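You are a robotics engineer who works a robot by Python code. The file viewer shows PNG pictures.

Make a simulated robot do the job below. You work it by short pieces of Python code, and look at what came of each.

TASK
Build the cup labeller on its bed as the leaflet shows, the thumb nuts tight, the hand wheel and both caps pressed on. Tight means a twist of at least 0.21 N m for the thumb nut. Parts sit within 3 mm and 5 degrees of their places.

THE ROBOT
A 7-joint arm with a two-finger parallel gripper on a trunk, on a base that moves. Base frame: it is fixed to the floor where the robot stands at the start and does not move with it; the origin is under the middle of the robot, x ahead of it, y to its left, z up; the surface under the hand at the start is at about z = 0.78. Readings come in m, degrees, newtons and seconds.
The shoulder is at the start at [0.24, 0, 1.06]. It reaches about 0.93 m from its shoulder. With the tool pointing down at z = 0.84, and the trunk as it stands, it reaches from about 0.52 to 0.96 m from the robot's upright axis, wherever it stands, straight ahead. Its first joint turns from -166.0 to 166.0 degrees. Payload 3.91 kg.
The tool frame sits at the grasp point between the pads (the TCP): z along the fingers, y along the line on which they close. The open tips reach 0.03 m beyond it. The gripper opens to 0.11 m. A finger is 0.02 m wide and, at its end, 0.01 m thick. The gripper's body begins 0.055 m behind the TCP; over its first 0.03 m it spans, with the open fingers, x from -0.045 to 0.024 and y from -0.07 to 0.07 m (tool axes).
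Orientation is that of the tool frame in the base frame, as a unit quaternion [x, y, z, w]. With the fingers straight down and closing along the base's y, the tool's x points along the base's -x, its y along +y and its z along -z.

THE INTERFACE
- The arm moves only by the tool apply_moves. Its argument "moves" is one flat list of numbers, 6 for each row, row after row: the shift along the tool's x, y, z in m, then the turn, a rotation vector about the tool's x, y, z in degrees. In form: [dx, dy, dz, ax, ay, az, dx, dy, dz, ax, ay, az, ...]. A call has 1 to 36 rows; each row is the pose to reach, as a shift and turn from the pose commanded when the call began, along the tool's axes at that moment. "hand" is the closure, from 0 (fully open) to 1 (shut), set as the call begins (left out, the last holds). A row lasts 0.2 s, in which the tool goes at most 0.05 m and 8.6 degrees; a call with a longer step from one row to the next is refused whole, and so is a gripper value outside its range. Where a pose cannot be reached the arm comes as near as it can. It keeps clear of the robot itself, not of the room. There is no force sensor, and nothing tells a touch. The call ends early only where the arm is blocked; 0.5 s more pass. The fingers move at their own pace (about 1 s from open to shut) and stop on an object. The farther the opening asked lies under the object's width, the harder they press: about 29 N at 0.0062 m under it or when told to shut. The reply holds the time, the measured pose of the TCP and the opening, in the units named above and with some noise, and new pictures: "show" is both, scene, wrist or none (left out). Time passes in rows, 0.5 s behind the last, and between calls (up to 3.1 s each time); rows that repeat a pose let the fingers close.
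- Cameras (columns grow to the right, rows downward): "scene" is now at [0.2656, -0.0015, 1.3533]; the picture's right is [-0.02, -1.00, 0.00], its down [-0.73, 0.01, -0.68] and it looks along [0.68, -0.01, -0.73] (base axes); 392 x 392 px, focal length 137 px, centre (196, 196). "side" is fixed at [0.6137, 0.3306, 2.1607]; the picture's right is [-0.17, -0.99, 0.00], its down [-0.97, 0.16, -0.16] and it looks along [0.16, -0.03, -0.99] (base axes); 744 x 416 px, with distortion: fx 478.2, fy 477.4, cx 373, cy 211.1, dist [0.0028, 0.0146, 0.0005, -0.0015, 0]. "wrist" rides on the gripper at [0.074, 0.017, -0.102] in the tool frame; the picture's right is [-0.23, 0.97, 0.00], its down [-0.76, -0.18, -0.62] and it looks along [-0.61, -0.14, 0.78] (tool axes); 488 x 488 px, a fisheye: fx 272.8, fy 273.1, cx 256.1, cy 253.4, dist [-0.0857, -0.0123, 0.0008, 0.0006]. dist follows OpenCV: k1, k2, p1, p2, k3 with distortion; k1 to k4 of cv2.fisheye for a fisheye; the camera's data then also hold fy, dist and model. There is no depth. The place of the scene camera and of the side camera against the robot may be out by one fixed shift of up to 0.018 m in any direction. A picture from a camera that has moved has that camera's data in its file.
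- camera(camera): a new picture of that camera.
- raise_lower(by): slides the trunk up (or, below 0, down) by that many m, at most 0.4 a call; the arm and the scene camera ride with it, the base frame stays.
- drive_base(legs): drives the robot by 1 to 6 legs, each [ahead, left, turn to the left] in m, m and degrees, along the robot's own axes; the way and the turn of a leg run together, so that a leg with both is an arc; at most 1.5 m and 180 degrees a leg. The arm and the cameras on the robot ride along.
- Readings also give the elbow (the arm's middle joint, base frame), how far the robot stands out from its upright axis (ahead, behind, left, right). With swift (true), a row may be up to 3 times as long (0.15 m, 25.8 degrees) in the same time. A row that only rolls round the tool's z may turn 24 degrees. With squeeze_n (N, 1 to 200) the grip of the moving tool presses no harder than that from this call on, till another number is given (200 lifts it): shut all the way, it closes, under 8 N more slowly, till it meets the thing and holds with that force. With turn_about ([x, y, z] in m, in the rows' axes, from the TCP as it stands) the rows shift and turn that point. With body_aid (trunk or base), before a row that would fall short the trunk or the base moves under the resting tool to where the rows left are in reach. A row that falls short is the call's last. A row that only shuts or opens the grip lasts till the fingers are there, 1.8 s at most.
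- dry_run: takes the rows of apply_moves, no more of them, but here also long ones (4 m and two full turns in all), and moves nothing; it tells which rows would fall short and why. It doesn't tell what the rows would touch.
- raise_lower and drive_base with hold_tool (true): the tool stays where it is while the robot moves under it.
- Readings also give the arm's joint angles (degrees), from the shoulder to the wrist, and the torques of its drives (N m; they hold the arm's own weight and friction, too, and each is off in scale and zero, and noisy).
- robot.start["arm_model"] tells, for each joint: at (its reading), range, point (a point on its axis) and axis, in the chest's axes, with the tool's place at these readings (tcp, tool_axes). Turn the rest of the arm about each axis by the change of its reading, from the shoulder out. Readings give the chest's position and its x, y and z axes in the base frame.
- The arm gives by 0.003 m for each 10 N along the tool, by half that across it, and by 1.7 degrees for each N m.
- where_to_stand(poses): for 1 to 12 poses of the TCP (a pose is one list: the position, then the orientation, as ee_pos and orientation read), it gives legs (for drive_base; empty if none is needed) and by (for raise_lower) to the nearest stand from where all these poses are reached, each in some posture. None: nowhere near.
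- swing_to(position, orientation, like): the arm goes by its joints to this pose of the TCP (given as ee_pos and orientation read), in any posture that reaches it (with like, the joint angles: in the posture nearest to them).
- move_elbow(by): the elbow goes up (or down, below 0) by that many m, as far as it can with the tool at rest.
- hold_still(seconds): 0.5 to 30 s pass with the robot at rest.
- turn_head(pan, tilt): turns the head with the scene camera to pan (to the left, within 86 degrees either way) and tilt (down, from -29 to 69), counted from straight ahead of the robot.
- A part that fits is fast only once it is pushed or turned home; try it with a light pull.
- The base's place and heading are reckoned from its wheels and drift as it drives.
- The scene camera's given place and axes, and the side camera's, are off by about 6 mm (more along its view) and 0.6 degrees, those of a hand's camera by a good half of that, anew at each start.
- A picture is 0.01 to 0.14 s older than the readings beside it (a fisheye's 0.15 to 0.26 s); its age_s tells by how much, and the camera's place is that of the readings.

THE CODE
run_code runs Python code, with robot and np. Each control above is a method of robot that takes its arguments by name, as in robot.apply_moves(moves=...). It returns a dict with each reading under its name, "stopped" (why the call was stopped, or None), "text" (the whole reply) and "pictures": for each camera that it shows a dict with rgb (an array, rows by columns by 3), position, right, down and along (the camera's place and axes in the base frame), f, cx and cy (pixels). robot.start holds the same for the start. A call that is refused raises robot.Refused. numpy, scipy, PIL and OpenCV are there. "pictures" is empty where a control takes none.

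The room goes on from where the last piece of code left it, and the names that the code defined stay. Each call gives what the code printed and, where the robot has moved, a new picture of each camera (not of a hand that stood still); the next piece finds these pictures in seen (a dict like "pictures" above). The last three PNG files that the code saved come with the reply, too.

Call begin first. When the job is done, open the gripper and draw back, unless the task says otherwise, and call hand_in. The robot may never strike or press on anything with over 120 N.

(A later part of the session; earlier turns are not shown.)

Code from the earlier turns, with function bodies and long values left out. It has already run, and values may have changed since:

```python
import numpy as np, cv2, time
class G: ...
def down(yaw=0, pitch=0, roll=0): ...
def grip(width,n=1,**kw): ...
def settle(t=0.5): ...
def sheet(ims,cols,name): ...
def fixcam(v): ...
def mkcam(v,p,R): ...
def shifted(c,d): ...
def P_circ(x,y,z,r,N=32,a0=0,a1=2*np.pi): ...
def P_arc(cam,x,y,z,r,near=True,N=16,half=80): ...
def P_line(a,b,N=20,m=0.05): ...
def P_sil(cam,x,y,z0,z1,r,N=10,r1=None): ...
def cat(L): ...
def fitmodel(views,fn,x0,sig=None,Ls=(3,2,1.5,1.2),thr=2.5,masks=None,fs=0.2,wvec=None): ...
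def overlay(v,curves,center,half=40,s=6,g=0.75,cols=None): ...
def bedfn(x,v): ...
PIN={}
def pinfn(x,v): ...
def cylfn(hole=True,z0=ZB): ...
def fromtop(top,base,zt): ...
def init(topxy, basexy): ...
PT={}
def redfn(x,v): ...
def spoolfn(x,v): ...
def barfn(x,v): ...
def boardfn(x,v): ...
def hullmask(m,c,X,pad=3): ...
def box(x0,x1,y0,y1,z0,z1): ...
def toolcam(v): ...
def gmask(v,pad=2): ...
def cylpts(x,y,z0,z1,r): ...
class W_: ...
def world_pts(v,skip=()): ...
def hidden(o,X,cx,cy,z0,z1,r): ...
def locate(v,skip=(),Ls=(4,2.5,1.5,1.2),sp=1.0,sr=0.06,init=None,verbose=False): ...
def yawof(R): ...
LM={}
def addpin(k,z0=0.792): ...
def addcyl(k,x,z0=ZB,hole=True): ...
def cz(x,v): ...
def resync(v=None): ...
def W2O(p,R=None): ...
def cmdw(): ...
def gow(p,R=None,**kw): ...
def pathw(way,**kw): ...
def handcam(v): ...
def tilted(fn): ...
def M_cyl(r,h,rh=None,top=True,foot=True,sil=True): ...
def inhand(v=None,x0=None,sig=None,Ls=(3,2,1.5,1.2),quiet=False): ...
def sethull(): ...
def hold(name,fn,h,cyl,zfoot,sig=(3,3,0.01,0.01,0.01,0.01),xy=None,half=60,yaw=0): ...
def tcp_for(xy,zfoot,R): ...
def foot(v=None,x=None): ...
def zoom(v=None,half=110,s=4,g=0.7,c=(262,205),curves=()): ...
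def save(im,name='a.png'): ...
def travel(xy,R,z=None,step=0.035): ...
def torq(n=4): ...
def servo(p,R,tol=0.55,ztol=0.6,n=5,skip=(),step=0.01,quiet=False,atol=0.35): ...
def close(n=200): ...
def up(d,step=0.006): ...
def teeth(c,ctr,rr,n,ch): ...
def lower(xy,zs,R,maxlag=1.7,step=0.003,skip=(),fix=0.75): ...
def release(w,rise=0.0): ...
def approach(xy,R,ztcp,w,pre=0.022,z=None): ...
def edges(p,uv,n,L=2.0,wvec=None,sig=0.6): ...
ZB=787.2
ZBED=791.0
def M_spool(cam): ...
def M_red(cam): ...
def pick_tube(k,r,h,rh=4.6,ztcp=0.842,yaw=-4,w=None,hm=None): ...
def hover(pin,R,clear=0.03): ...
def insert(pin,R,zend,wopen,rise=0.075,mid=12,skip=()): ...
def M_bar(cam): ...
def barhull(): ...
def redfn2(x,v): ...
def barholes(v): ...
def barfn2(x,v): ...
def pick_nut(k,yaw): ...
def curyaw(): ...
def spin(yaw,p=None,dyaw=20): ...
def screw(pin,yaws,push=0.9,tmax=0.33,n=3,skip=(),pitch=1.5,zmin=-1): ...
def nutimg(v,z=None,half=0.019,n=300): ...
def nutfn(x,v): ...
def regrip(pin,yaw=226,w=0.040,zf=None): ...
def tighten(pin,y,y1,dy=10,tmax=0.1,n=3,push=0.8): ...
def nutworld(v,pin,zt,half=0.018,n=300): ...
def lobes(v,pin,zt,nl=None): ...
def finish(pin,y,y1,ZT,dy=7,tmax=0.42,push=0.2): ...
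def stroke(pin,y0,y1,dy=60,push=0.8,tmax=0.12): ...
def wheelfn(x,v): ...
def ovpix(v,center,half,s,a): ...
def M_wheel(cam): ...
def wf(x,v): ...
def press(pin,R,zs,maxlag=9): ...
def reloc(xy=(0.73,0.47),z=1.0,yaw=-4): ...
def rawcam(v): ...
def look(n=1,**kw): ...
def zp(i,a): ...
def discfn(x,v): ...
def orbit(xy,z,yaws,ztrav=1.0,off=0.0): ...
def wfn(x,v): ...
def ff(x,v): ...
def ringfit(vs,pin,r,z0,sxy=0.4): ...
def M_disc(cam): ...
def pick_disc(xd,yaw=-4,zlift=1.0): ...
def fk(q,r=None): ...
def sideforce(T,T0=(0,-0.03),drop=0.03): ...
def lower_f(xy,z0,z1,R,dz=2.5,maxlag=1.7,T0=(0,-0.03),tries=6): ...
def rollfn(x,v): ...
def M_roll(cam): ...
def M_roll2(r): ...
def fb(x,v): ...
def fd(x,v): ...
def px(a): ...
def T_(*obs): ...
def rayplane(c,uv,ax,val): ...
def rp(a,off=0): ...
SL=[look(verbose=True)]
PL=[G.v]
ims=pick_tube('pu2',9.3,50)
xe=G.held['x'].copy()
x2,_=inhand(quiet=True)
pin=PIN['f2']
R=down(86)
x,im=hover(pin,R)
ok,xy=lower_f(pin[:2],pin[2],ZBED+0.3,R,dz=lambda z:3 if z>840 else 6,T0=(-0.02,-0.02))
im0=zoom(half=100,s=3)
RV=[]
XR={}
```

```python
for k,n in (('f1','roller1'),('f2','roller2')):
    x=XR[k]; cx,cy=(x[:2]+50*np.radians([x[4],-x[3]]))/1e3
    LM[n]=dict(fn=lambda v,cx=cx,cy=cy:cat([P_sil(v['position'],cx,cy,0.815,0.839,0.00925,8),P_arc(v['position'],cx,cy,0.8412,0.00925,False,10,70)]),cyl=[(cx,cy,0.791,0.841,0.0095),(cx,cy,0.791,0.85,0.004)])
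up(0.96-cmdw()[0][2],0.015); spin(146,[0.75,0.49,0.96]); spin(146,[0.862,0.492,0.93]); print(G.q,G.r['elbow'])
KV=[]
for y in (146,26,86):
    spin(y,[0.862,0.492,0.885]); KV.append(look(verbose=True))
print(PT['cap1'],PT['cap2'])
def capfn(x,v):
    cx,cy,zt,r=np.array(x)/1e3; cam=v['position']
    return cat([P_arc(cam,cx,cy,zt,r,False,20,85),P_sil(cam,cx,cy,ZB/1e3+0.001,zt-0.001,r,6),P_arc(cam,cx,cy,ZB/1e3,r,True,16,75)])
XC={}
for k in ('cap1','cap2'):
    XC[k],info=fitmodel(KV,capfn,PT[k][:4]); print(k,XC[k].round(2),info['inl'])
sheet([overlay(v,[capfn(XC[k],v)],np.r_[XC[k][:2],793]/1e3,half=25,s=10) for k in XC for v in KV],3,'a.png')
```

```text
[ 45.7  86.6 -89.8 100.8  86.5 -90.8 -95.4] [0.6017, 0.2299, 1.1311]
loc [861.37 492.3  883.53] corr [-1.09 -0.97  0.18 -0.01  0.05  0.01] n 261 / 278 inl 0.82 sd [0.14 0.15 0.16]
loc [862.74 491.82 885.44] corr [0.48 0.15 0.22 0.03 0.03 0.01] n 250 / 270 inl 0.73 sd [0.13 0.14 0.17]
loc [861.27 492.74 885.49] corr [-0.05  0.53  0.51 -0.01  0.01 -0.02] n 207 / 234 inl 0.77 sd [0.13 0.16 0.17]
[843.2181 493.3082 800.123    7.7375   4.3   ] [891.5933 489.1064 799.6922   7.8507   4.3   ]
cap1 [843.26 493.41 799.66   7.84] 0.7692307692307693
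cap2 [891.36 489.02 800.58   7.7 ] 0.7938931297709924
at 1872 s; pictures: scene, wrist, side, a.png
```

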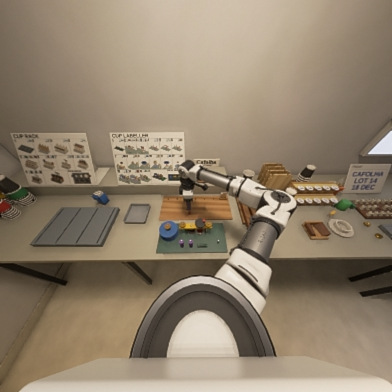

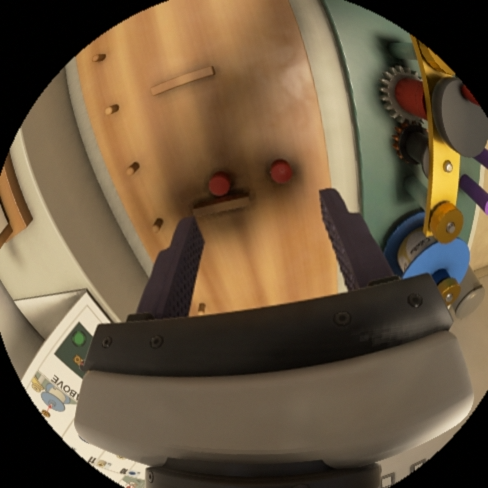

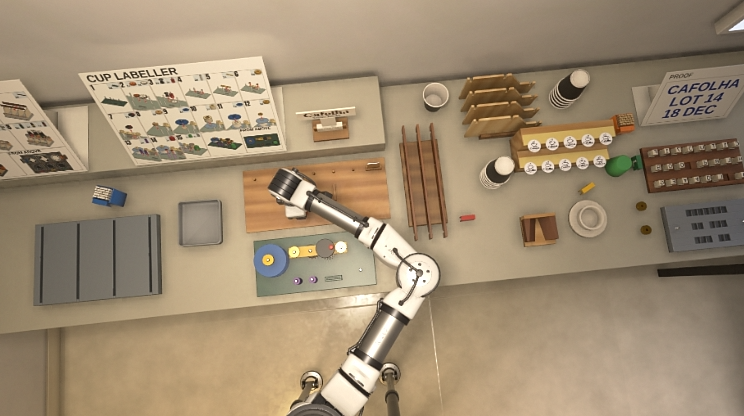

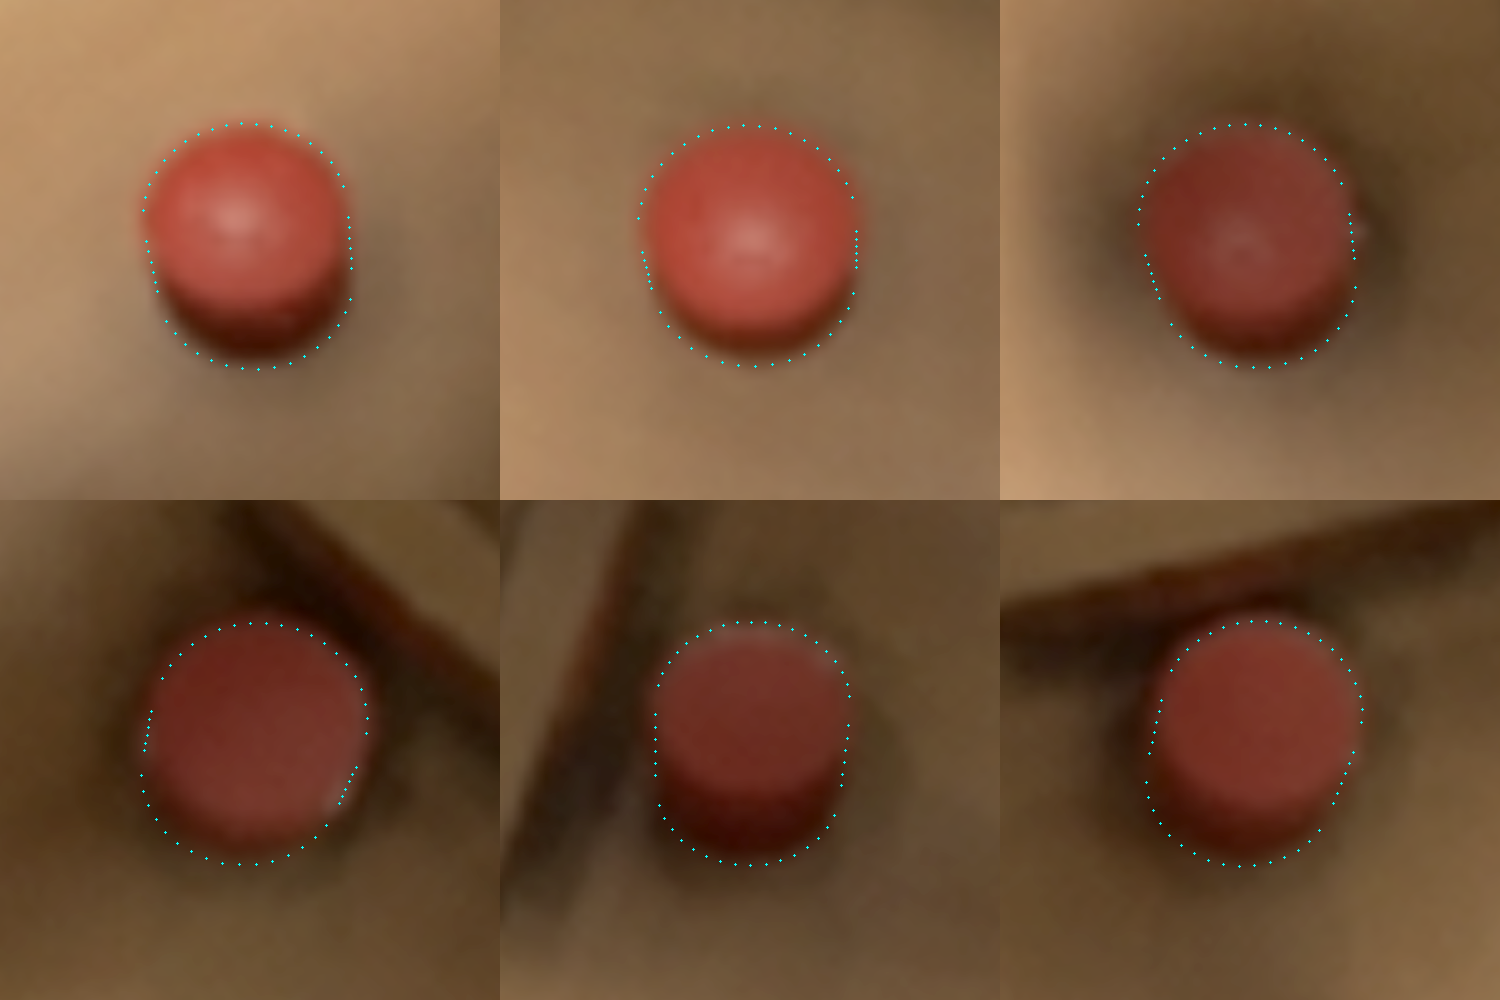

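```python
def M_cap(cam): return cat([P_arc(cam,0,0,0.0125,0.0078,False,20,85),P_sil(cam,0,0,0.001,0.0115,0.0078,6),P_arc(cam,0,0,0,0.0078,True,16,75),P_arc(cam,0,0,0.0122,0.0076,True,12,70)])
def pick_cap(k):
    x=XC[k]; R=down(86); grip(0.027)
    servo([x[0]/1e3,x[1]/1e3,0.85],R,step=0.012,tol=1,ztol=1)
    servo([x[0]/1e3,x[1]/1e3,0.8196],R,step=0.008)
    del LM[k]; close(200); look(verbose=True)
    hold(k,M_cap,12.5,[(0,13,8.3)],ZB,xy=x[:2],sig=(1,0.3,0.03,0.3,1.0,0.01),half=35)
    x1,im1=inhand(); up(0.02); up(0.06,0.02); look(verbose=True); x2,im2=inhand()
    return [im1,im2],x1,x2
resync(); ims,x1,x2=pick_cap('cap1'); xe=G.held['x'].copy()
G.held['x']=np.array([(xe[0]+x1[0]+x2[0])/3,0,xe[2],0,0,0.]); sethull(); print(G.held['x'])
pin=PIN['f1']; R=down(86)
up(0.96-cmdw()[0][2],0.02); spin(86,[0.76,0.54,0.96]); 
x,im=hover(pin,R); print(foot(),G.q)
sheet(ims+[im,zoom(half=200,s=1.5)],2,'a.png')
```

```text
servo it 0 err [-0.42 -0.38  0.62] ang [-0.17 -0.16  0.08] inl 0.75 n 199 sd [0.11 0.14 0.13]
servo it 0 err [ 0.22 -0.06 -0.09] ang [-0.22 -0.2   0.15] inl 0.70 n 145 sd [0.1  0.15 0.12]
closed w 0.0147 []
loc [843.47 493.24 819.6 ] corr [-0.71  0.95  0.01  0.01  0.02 -0.  ] n 116 / 142 inl 0.78 sd [0.12 0.17 0.12]
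expected in hand [  0.27   0.35 -32.4 ]
inhand [  0.59   0.03 -32.4   -0.    -3.28   0.  ] n 26 inl 0.81 w 0.0147
loc [842.57 493.63 900.2 ] corr [ 0.18  0.48 -0.37 -0.02  0.01  0.02] n 248 / 254 inl 0.78 sd [0.14 0.17 0.16]
inhand [ -0.02   0.11 -32.4   -0.03  -2.1   -0.  ] n 27 inl 0.93 w 0.0147
[  0.2794   0.     -32.4007   0.       0.       0.    ]
servo it 1 err [ 0.71 -0.43  0.61] ang [ 0.01 -0.09  0.12] inl 0.78 n 206 sd [0.12 0.23 0.25]
inhand [ -0.03   0.21 -32.4   -0.01  -2.49  -0.  ] n 27 inl 0.78 w 0.0147
[653.7768 538.6636 873.3041] [ 57.   84.9 -98.3 140.   80.2 -88.7  -7. ]
at 1888 s; pictures: scene, wrist, side, a.png
```

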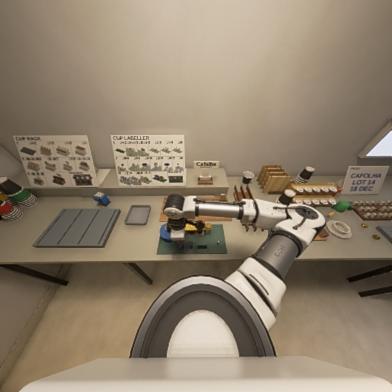

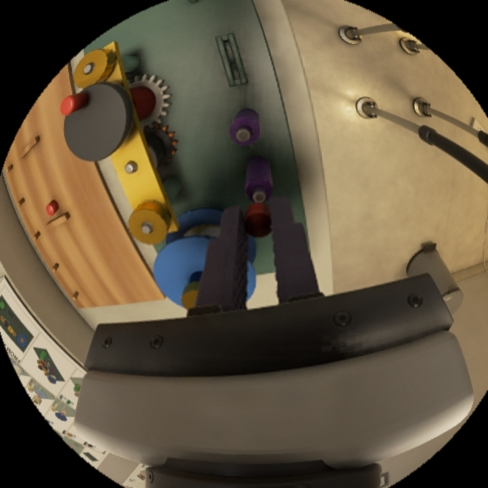

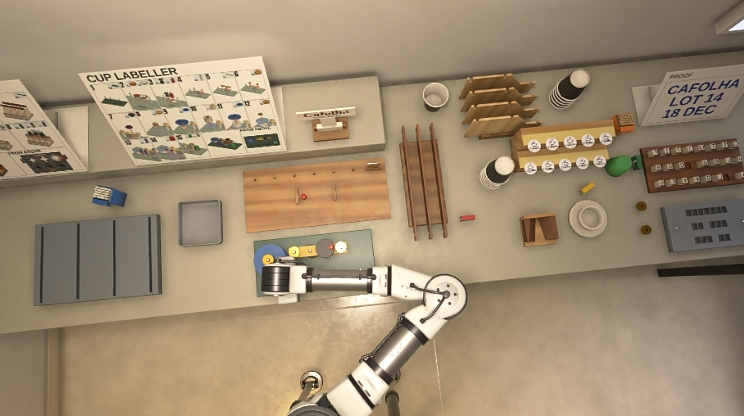

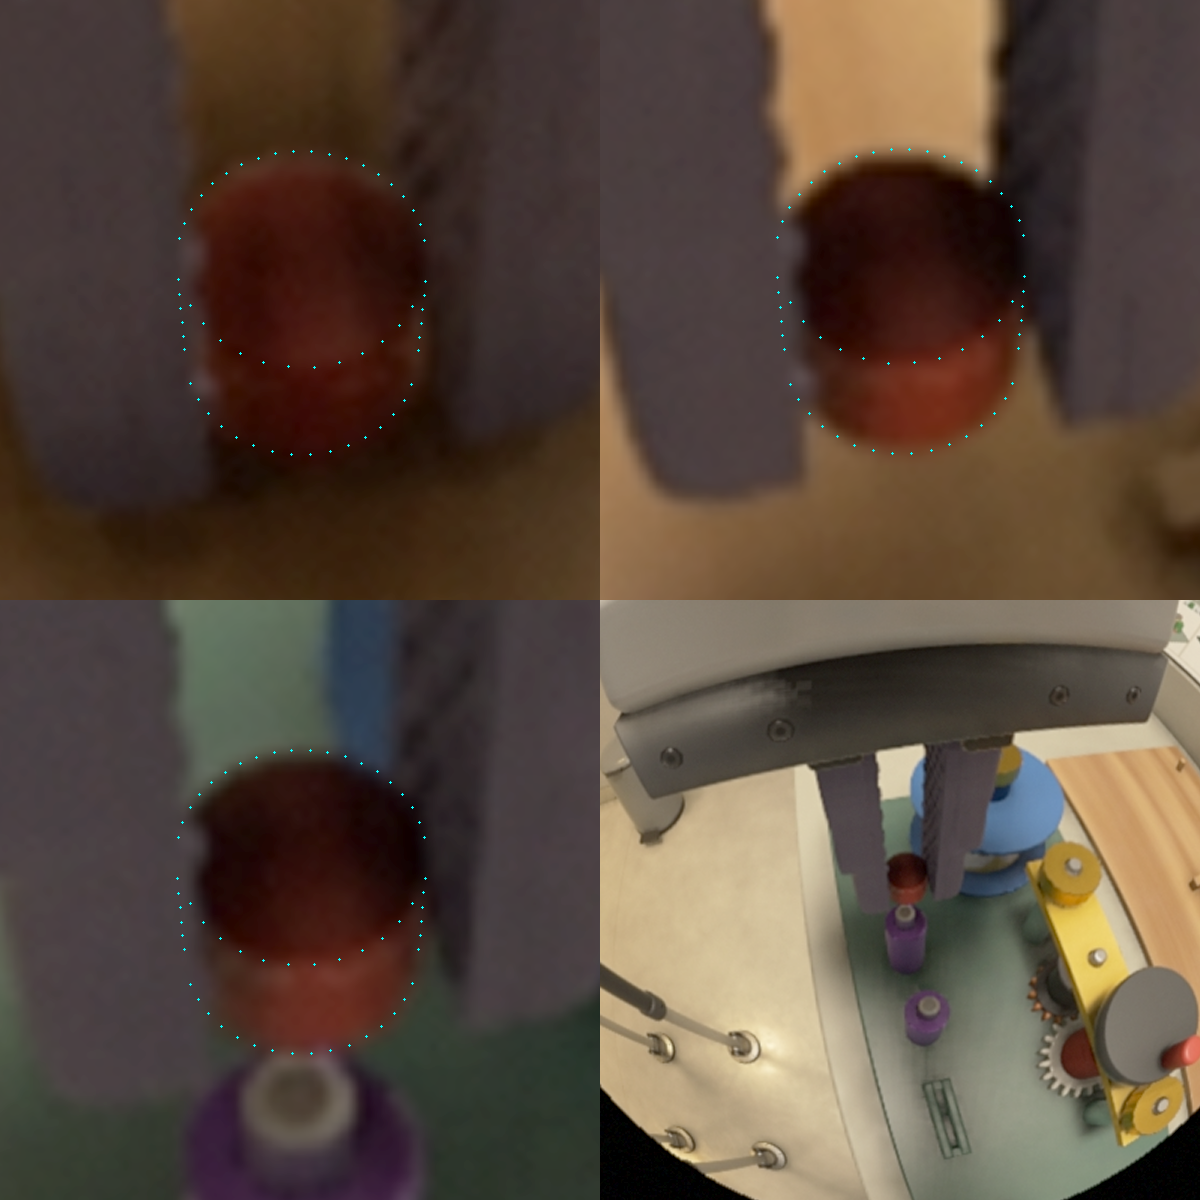

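```python
G.held['x'][0]=0.15
servo(tcp_for(pin[:2],pin[2]+3,R),R,step=0.006,tol=0.45)
ims=[]
for z in (850.5,848.5,846.5,844.5,842.5,840.5,838.5):
    t=tcp_for(pin[:2],z,R); gow(t,R,step=0.002); v=look(); e=(v['tcp']-t)*1e3; T=torq(2); x,im=inhand(quiet=True); ims.append(im)
    print('cmd',z,'foot',foot().round(2),'lag',e.round(2),'F',sideforce(T,(-0.02,-0.02)).round(1),'T',T.round(2),'inhand',x[:2].round(2),'inl %.2f'%v['fit']['inl'])
    if e[2]>2.5: break
sheet(ims[-6:],3,'a.png')
```

```text
servo it 2 err [ 0.13 -0.39 -0.39] ang [-0.15 -0.08  0.14] inl 0.82 n 156 sd [0.12 0.19 0.22]
cmd 850.5 foot [653.15 538.9  850.32] lag [ 0.04 -0.14 -0.18] F [0.1 0. ] T [ 0.2  11.02  7.24  1.72  0.01 -0.04 -0.08] inhand [-0.07  0.26] inl 0.75
cmd 848.5 foot [653.25 538.64 848.59] lag [ 0.16 -0.38  0.09] F [-0.   0.1] T [ 0.5  11.22  7.12  1.7  -0.03 -0.04 -0.09] inhand [0.05 0.16] inl 0.78
cmd 846.5 foot [653.15 539.54 846.35] lag [ 0.04  0.51 -0.15] F [-0.3 -0.2] T [ 0.49 11.16  7.28  1.89 -0.08  0.05 -0.02] inhand [0.25 0.04] inl 0.74
cmd 844.5 foot [653.13 539.59 844.35] lag [ 0.03  0.57 -0.15] F [0.  0.1] T [ 0.08 11.23  7.17  1.92 -0.02 -0.04 -0.05] inhand [0.25 0.03] inl 0.74
cmd 842.5 foot [653.11 539.38 842.71] lag [0.04 0.33 0.21] F [-0.  -0.1] T [ 0.32 11.31  6.81  1.61 -0.02  0.   -0.06] inhand [0.29 0.03] inl 0.76
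cmd 840.5 foot [653.14 539.42 842.41] lag [0.04 0.37 1.91] F [-0.  -0.2] T [ 0.16 10.61  5.52  1.62 -0.01  0.03 -0.08] inhand [0.26 0.1 ] inl 0.77
cmd 838.5 foot [653.14 539.37 842.33] lag [0.01 0.33 3.83] F [-0.  -0.5] T [ 0.48  9.71  4.17  0.94  0.    0.1  -0.08] inhand [0.32 0.02] inl 0.74
at 1906 s; pictures: scene, wrist, side, a.png
```

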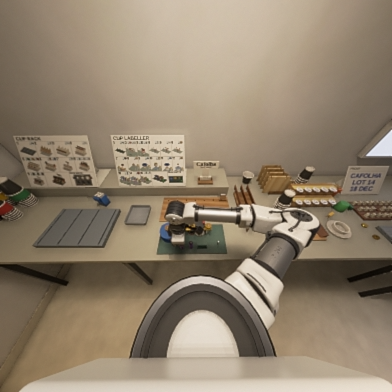

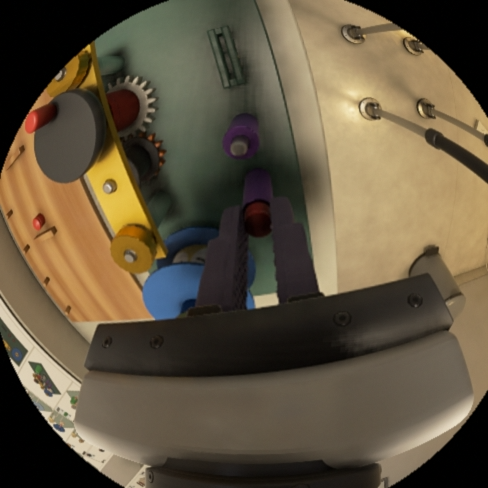

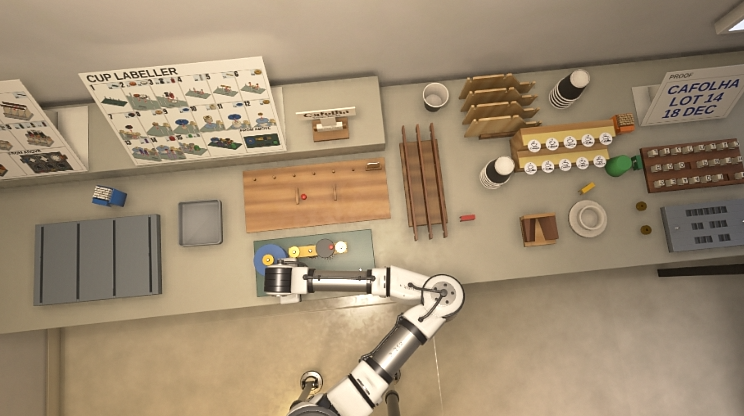

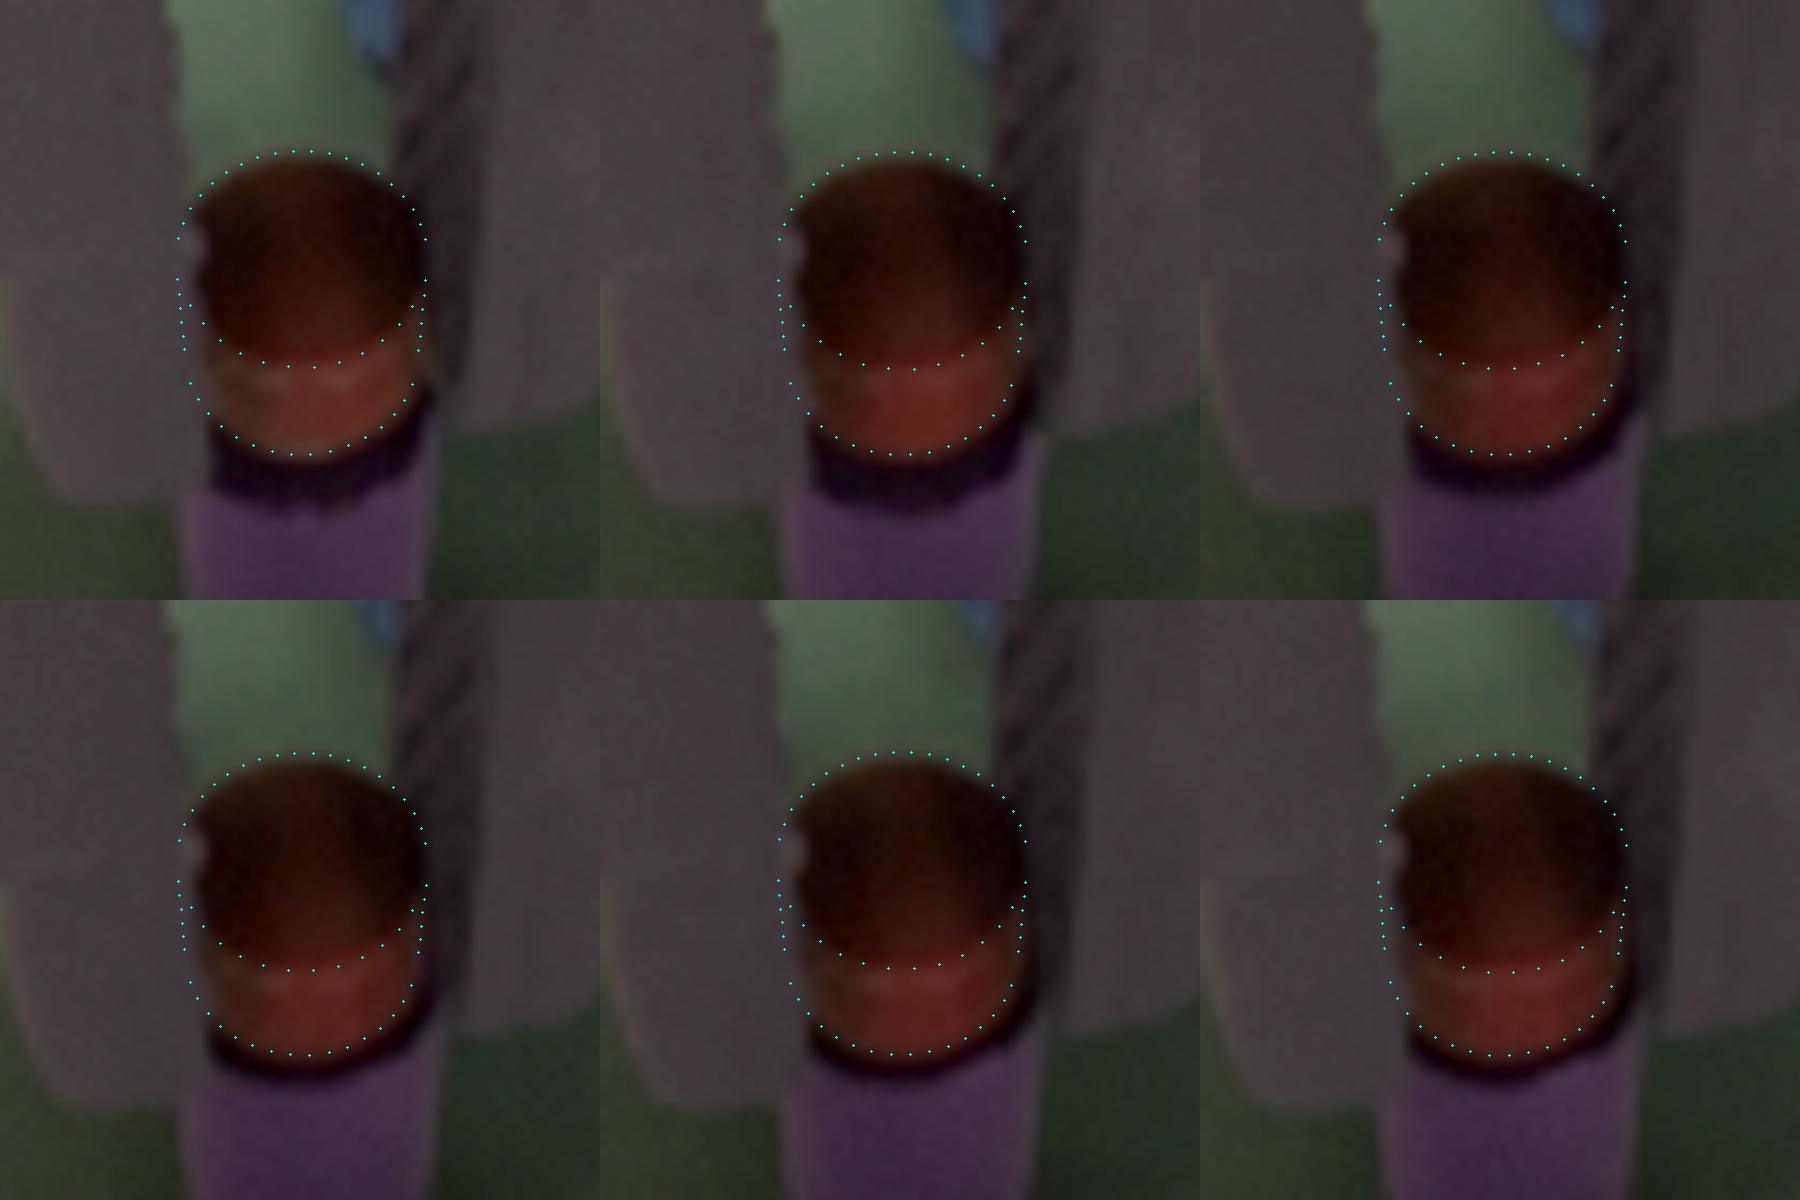

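```python
im1=press(pin,R,[836.5,834.5,832.5])
z0=foot()[2]
for z in (838,842.3,844,845.5):
    t=tcp_for(pin[:2],z,R); gow(t,R,step=0.002,tol=0.02); v=look(); e=(v['tcp']-t)*1e3; T=torq(3); x,im2=inhand(quiet=True)
    print('cmd',z,'foot',foot().round(2),'lag',e.round(2),'T',T.round(2),'inhand',x[:2].round(2))
t=tcp_for(pin[:2],842,R); gow(t,R,step=0.002); look(); print(foot())
sheet([im1,im2],2,'a.png')
```

```text
cmd 836.5 foot 842.17 lag [-0.04  0.57  5.67] inhand [  0.26   0.05 -32.4 ] -4.1 tq [ 0.24  9.49  2.44  0.54  0.01  0.15 -0.07] w 0.0147 inl 0.77
cmd 834.5 foot 842.43 lag [0.03 0.26 7.93] inhand [  0.36  -0.   -32.4 ] -4.9 tq [-0.07  9.58  2.71 -0.57 -0.51  0.23 -0.05] w 0.0147 inl 0.76
cmd 832.5 foot 840.71 lag [0.05 0.45 8.21] inhand [  1.07  -0.24 -32.4 ] -3.1 tq [-0.24  8.39  0.35 -0.35  0.04  0.21 -0.02] w 0.0147 inl 0.78
cmd 838 foot [652.96 539.16 840.61] lag [-0.1   0.08  2.61] T [ 0.16 10.56  5.5   1.61  0.09  0.12 -0.04] inhand [ 1.05 -0.09]
cmd 842.3 foot [652.99 539.13 840.88] lag [-0.05  0.03 -1.42] T [ 0.55 11.91  9.19  2.26 -0.2   0.   -0.05] inhand [ 1.01 -0.11]
cmd 844 foot [653.49 539.32 844.77] lag [0.52 0.28 0.77] T [ 0.16 11.21  7.24  1.6  -0.05  0.09 -0.05] inhand [ 0.99 -0.1 ]
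cmd 845.5 foot [653.48 539.61 845.94] lag [0.53 0.59 0.44] T [ 0.15 11.58  7.28  1.77 -0.01 -0.   -0.01] inhand [ 0.87 -0.  ]
[652.574  539.3929 842.7615]
at 1920 s; pictures: scene, wrist, side, a.png
```

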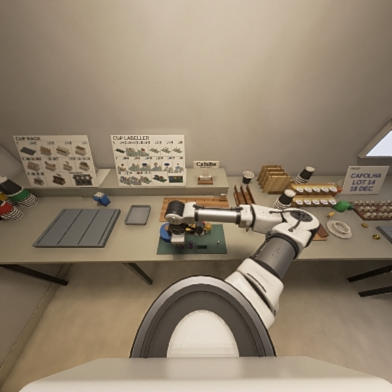

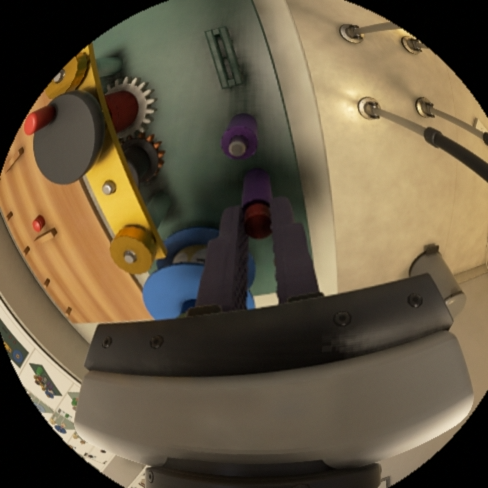

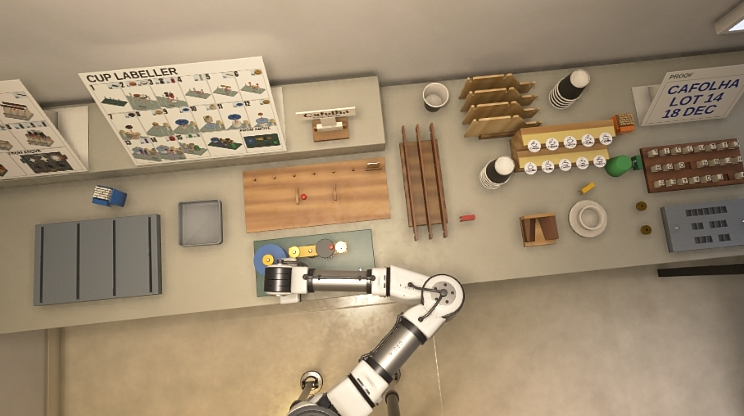

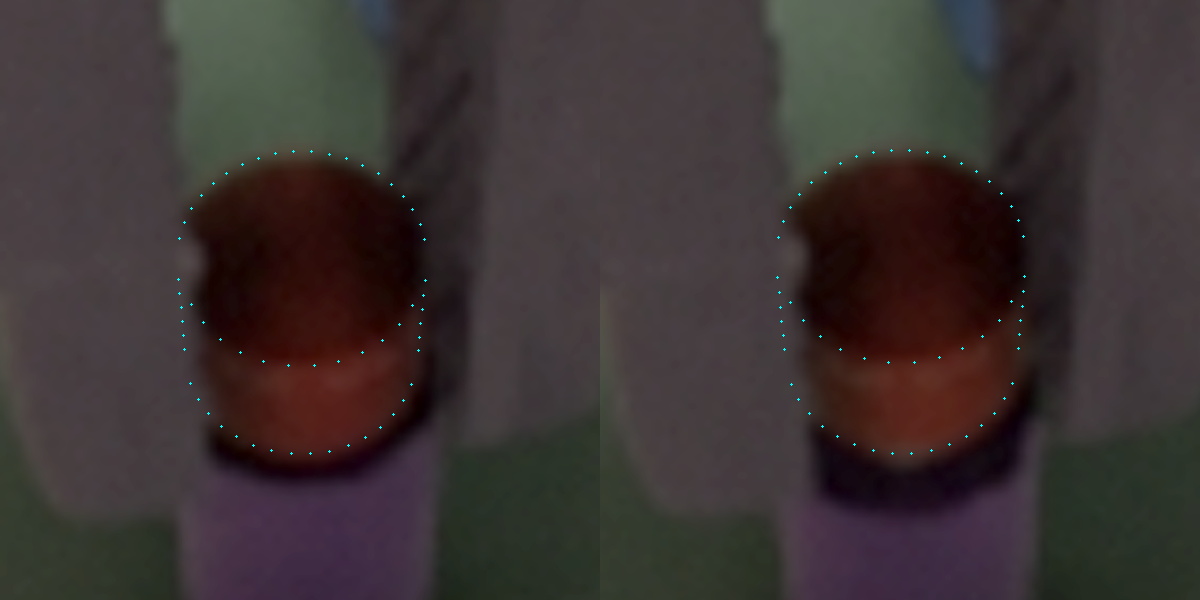

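```python
G.held['x'][2]=-31.1; sethull()
im1=press(pin,R,[842,839.5,837,835,833.5])
def pulltest(pin,R,zseat,zs):
    for z in zs:
        t=tcp_for(pin[:2],zseat+z,R); gow(t,R,step=0.002,tol=0.02); v=look(); e=(v['tcp']-t)*1e3; T=torq(3); x,im2=inhand(quiet=True)
        print('cmd %.1f'%(zseat+z),'foot',foot().round(2),'lag',e.round(2),'T',T.round(2),'inhand',x[:2].round(2))
        if e[2]<-0.8: break
    return im2
zs=foot()[2]
im2=pulltest(pin,R,zs,[-3,0,0.8,1.4])
sheet([im1,im2],2,'a.png')
```

```text
cmd 842.0 foot 842.50 lag [-0.29  0.32  0.5 ] inhand [  0.33   0.03 -31.1 ] -3.1 tq [ 0.53 11.13  6.85  1.81  0.06  0.02 -0.02] w 0.0147 inl 0.77
cmd 839.5 foot 842.07 lag [-0.28  0.31  2.57] inhand [  0.35  -0.02 -31.1 ] -3.1 tq [ 0.29 10.54  5.82  1.58  0.16 -0.02 -0.01] w 0.0147 inl 0.78
cmd 837.0 foot 841.76 lag [0.12 0.34 4.76] inhand [  0.4   -0.03 -31.1 ] -3.2 tq [-0.06 10.2   3.3   0.77 -0.16  0.19 -0.07] w 0.0147 inl 0.81
cmd 835.0 foot 841.77 lag [0.55 0.58 6.77] inhand [  0.38  -0.01 -31.1 ] -3.5 tq [ 0.43  9.74  3.34 -0.09 -0.28  0.23  0.02] w 0.0147 inl 0.78
cmd 833.5 foot 841.85 lag [0.35 0.35 8.35] inhand [  0.44   0.03 -31.1 ] -3.5 tq [ 0.27  9.08  1.18  0.05  0.01  0.2  -0.06] w 0.0147 inl 0.78
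cmd 838.9 foot [653.03 539.3  841.51] lag [-0.04  0.2   2.66] T [ 0.21 10.63  4.87  1.44 -0.04 -0.07 -0.03] inhand [ 0.34 -0.02]
cmd 841.9 foot [653.58 539.08 841.87] lag [0.58 0.01 0.02] T [ 0.34 10.96  6.23  1.84 -0.01 -0.05 -0.08] inhand [0.4  0.02]
cmd 842.7 foot [653.43 539.09 842.15] lag [ 0.44  0.03 -0.5 ] T [ 0.28 11.11  7.11  1.74 -0.03 -0.05 -0.05] inhand [0.38 0.06]
cmd 843.3 foot [653.33 539.63 842.45] lag [ 0.4   0.63 -0.8 ] T [-0.26 11.06  7.51  2.13 -0.11  0.38 -0.05] inhand [ 0.38 -0.02]
at 1936 s; pictures: scene, wrist, side, a.png
```

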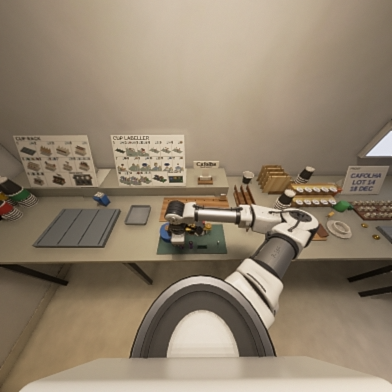

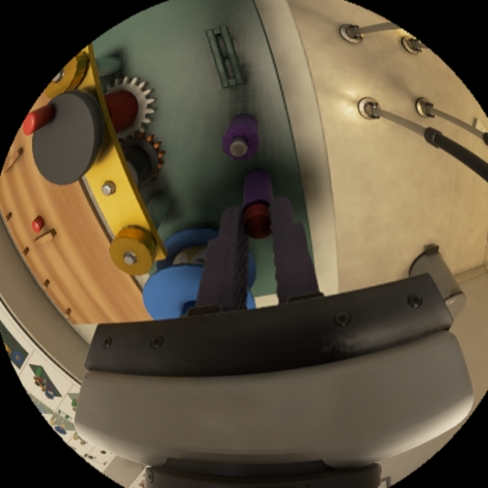

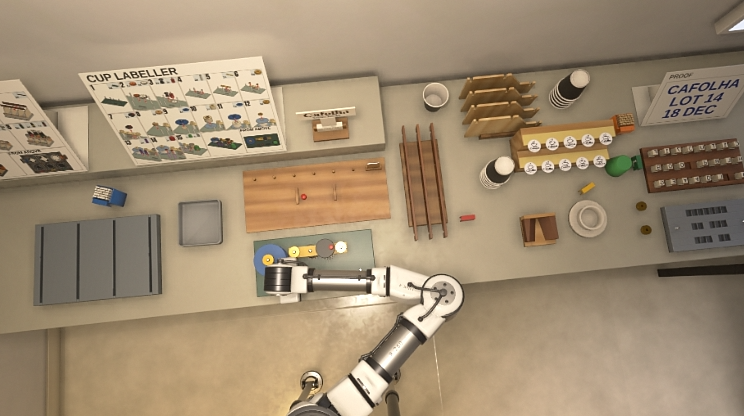

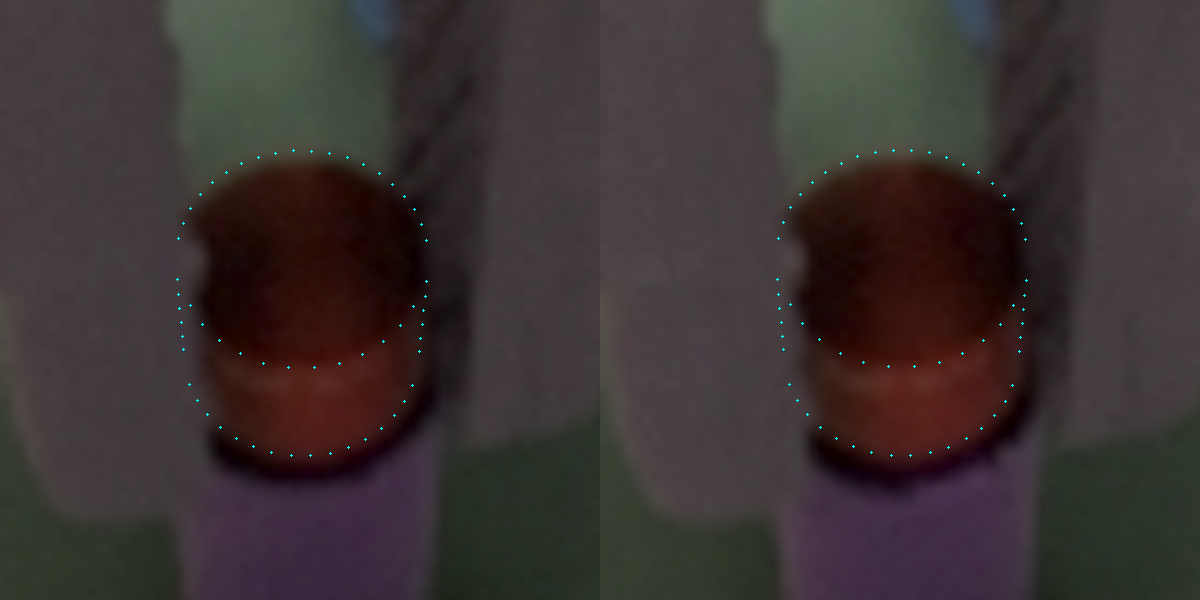

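```python
for z in (843.8,844.3):
    t=tcp_for(pin[:2],z,R); gow(t,R,step=0.002,tol=0.02); v=look(); e=(v['tcp']-t)*1e3; T=torq(4); x,im2=inhand(quiet=True)
    print('cmd %.1f'%z,'foot',foot().round(2),'lag',e.round(2),'T',T.round(2),'inhand',x[:2].round(2),'ee z',G.r['ee_pos'][2])
    if T[2]>8.1: break
save(im2)
```

```text
cmd 843.8 foot [653.31 539.73 843.1 ] lag [ 0.34  0.71 -0.7 ] T [ 0.22 11.11  7.33  1.81 -0.07  0.1  -0.06] inhand [0.34 0.03] ee z 0.8737
cmd 844.3 foot [653.75 539.41 843.22] lag [ 0.83  0.31 -1.08] T [ 0.14 11.27  7.82  1.19 -0.45  0.28 -0.06] inhand [0.4  0.06] ee z 0.8737
at 1942 s; pictures: scene, wrist, side, a.png
```

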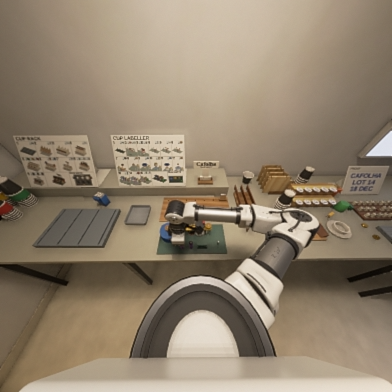

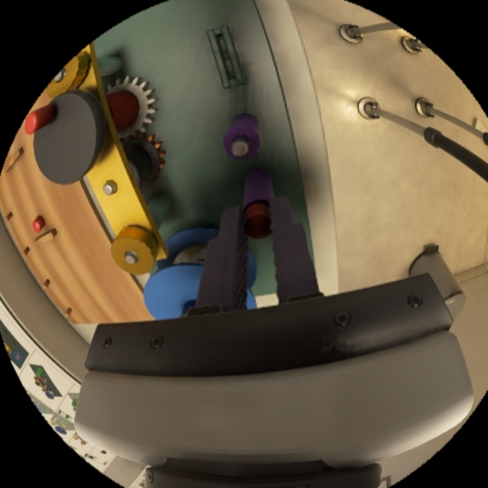

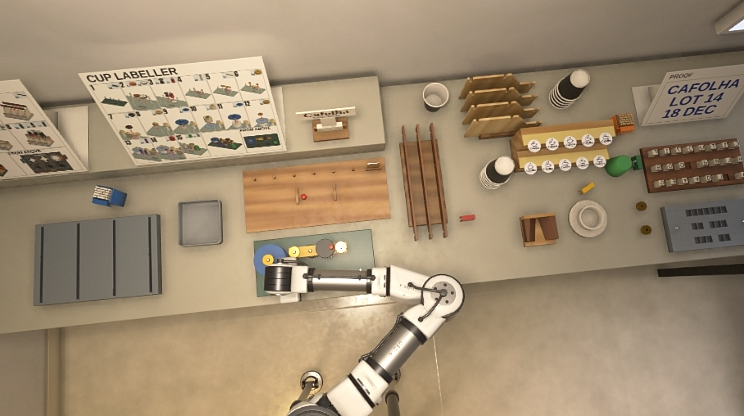

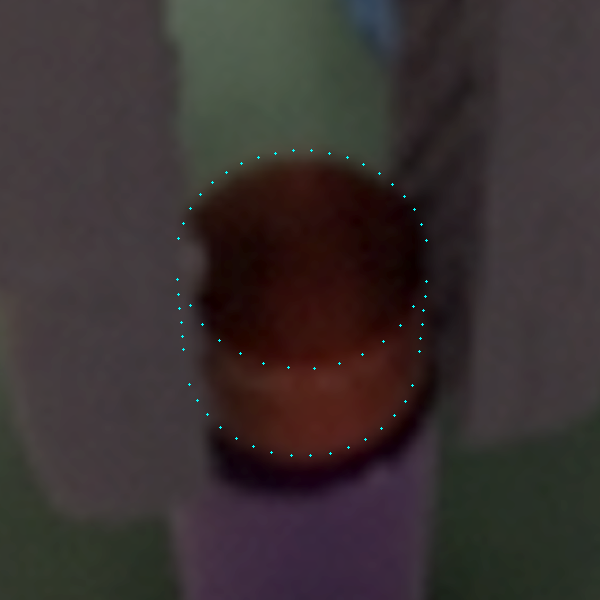

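```python
t=tcp_for(pin[:2],841.3,R); gow(t,R,step=0.002); HX=G.held
release(0.026); look(); resync(); up(0.022,0.006); v=look(verbose=True); im0=overlay(v,[],np.r_[pin[:2],848]/1e3,half=35,s=8)
grip(0.0); settle(); print(G.w)
def tippress(pin,R,ztop,depths):
    servo([pin[0]/1e3,pin[1]/1e3,(ztop+30+3)/1e3],R,step=0.005,tol=0.5)
    print('free T',torq(3).round(2))
    for d in depths:
        t=np.r_[pin[:2],ztop+30-d]/1e3; gow(t,R,step=0.002,tol=0.025); st=G.r['stopped']; v=look(); e=(v['tcp']-t)*1e3; T=torq(2)
        print('depth',d,'tips z %.2f'%(v['tcp'][2]*1e3-30),'ee',G.r['ee_pos'][2],'lag',e.round(2),'T',T.round(2),'w',G.w,'inl %.2f'%v['fit']['inl'],st)
        if np.abs(e[:2]).max()>3: break
    im=zoom(half=50,s=5.6); gow(np.r_[pin[:2],ztop+30+6]/1e3,R,step=0.004); return im
im1=tippress(pin,R,854.5,[0,2,4,6,8,10,12,14,15.5])
sheet([im0,im1],2,'a.png')
```

```text
loc [652.63 539.23 893.73] corr [ 0.19  0.15  0.73 -0.    0.02  0.01] n 173 / 209 inl 0.80 sd [0.12 0.19 0.23]
0.0
servo it 5 err [-0.02 -0.08  0.69] ang [-0.03 -0.06  0.3 ] inl 0.83 n 169 sd [0.12 0.18 0.21]
free T [ 0.4  10.64  4.69  1.09 -0.01 -0.03 -0.04]
depth 0 tips z 858.25 ee 0.8881 lag [0.06 0.12 3.75] T [ 0.22  9.8   2.58  0.42 -0.   -0.01 -0.02] w 0.0 inl 0.81 None
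depth 2 tips z 858.21 ee 0.888 lag [0.13 0.3  5.71] T [ 0.16  8.51  0.42 -0.4  -0.08  0.1  -0.06] w 0.0 inl 0.81 None
depth 4 tips z 857.94 ee 0.8883 lag [-0.09  0.65  7.44] T [ 0.03  7.77 -1.35 -0.62 -0.12  0.22 -0.02] w 0.0 inl 0.79 None
depth 6 tips z 858.02 ee 0.8883 lag [-0.04  0.55  9.52] T [ 0.52  8.54 -2.24 -1.45 -0.1  -0.26 -0.09] w 0.0 inl 0.82 None
depth 8 tips z 858.01 ee 0.8882 lag [ 0.11  0.48 11.51] T [ 0.64  7.74 -3.86 -1.71 -0.06 -0.24 -0.06] w 0.0 inl 0.80 None
depth 10 tips z 857.97 ee 0.8882 lag [-0.09  0.58 13.47] T [ 0.77  7.3  -5.22 -2.22 -0.16 -0.21 -0.03] w 0.0 inl 0.81 None
depth 12 tips z 857.98 ee 0.8882 lag [-0.19  0.11 15.48] T [ 0.43  6.92 -6.32 -2.3  -0.1  -0.13 -0.06] w 0.0 inl 0.80 None
depth 14 tips z 857.91 ee 0.8873 lag [-0.32 -0.   17.41] T [ 0.53  6.02 -7.88 -2.84  0.08 -0.05 -0.07] w 0.0 inl 0.83 None
depth 15.5 tips z 857.77 ee 0.8873 lag [-0.13 -0.02 18.77] T [ 0.3   5.5  -9.59 -3.61  0.06 -0.02 -0.06] w 0.0 inl 0.79 None
at 1974 s; pictures: scene, wrist, side, a.png
```

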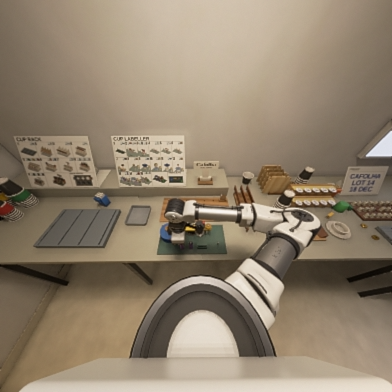

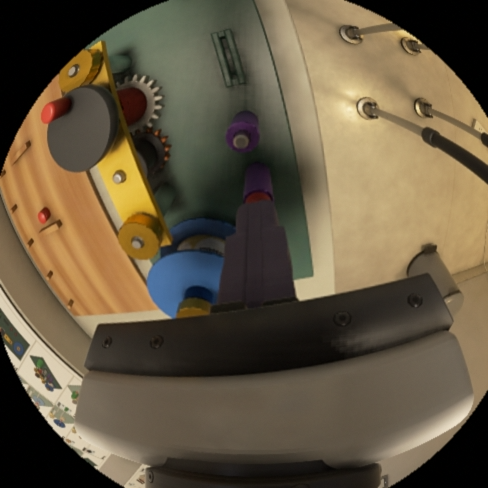

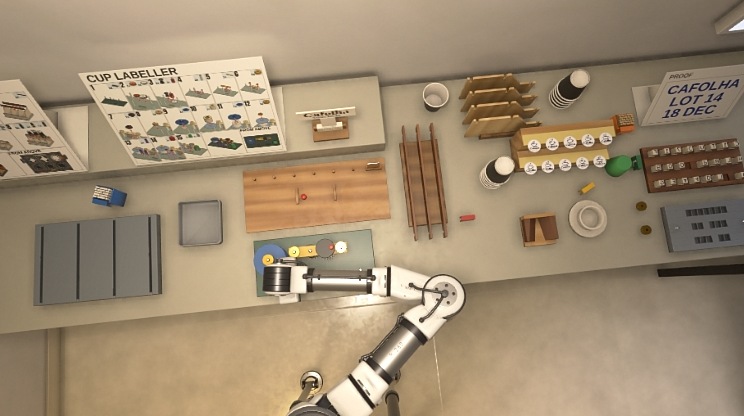

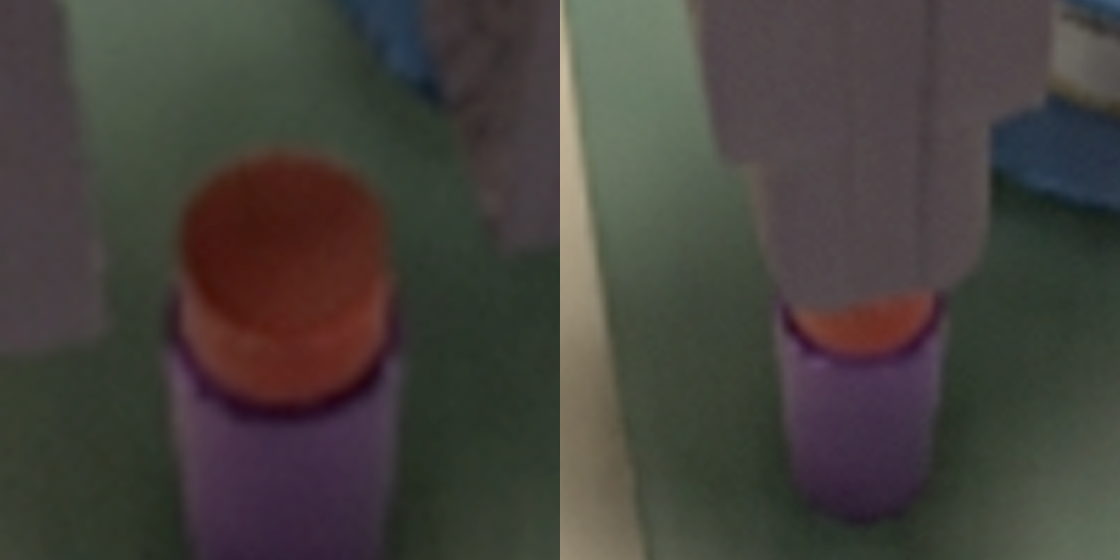

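```python
up(0.006); look(); resync(); grip(0.026); settle()
servo(np.r_[pin[:2],884]/1e3,R,step=0.005); servo(np.r_[pin[:2],874.6]/1e3,R,step=0.004,tol=0.45)
T0=torq(4); print('free',T0.round(2))
close(200); v=look(verbose=True); G.held=HX; G.held['x'][:3]=[0.1,0,842-v['tcp'][2]*1e3]; x,im1=inhand(); print('gripped',torq(4).round(2),G.r['ee_pos'])
def pull(n=4,dz=0.7,Tmax=1.0):
    p=cmdw()[0]; z0=G.v['tcp'][2]*1e3
    for i in range(1,n+1):
        gow(p+[0,0,i*dz/1e3],None,step=0.002); v=look(); T=torq(4)
        print('up %.1f'%(i*dz),'moved %.2f'%(v['tcp'][2]*1e3-z0),'ee',G.r['ee_pos'][2],'dT',(T-T0).round(2))
        if T[2]-T0[2]>Tmax: break
    im=inhand(quiet=True)[1]; gow(p,None,step=0.002); return im
im2=pull()
sheet([im1,im2],2,'a.png')
```

```text
servo it 3 err [0.54 0.16 0.51] ang [ 0.35  0.08 -0.08] inl 0.79 n 149 sd [0.13 0.19 0.23]
servo it 0 err [0.4  0.4  0.23] ang [ 0.28  0.05 -0.16] inl 0.76 n 143 sd [0.13 0.22 0.24]
free [ 0.35 11.44  7.12  1.77 -0.02 -0.05 -0.05]
closed w 0.0148 []
loc [653.46 539.41 875.05] corr [0.02 0.31 0.2  0.01 0.03 0.09] n 137 / 168 inl 0.78 sd [0.13 0.22 0.23]
inhand [  0.26  -0.05 -33.05  -0.01  -3.7    0.  ] n 28 inl 0.79 w 0.0148
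gripped [ 0.36 11.26  6.97  2.08  0.06 -0.03 -0.04] [0.6522, 0.5309, 0.8744]
up 0.7 moved -0.12 ee 0.8744 dT [ 0.12  0.62  2.08  0.31 -0.19  0.04  0.02]
at 1992 s; pictures: scene, wrist, side, a.png
```

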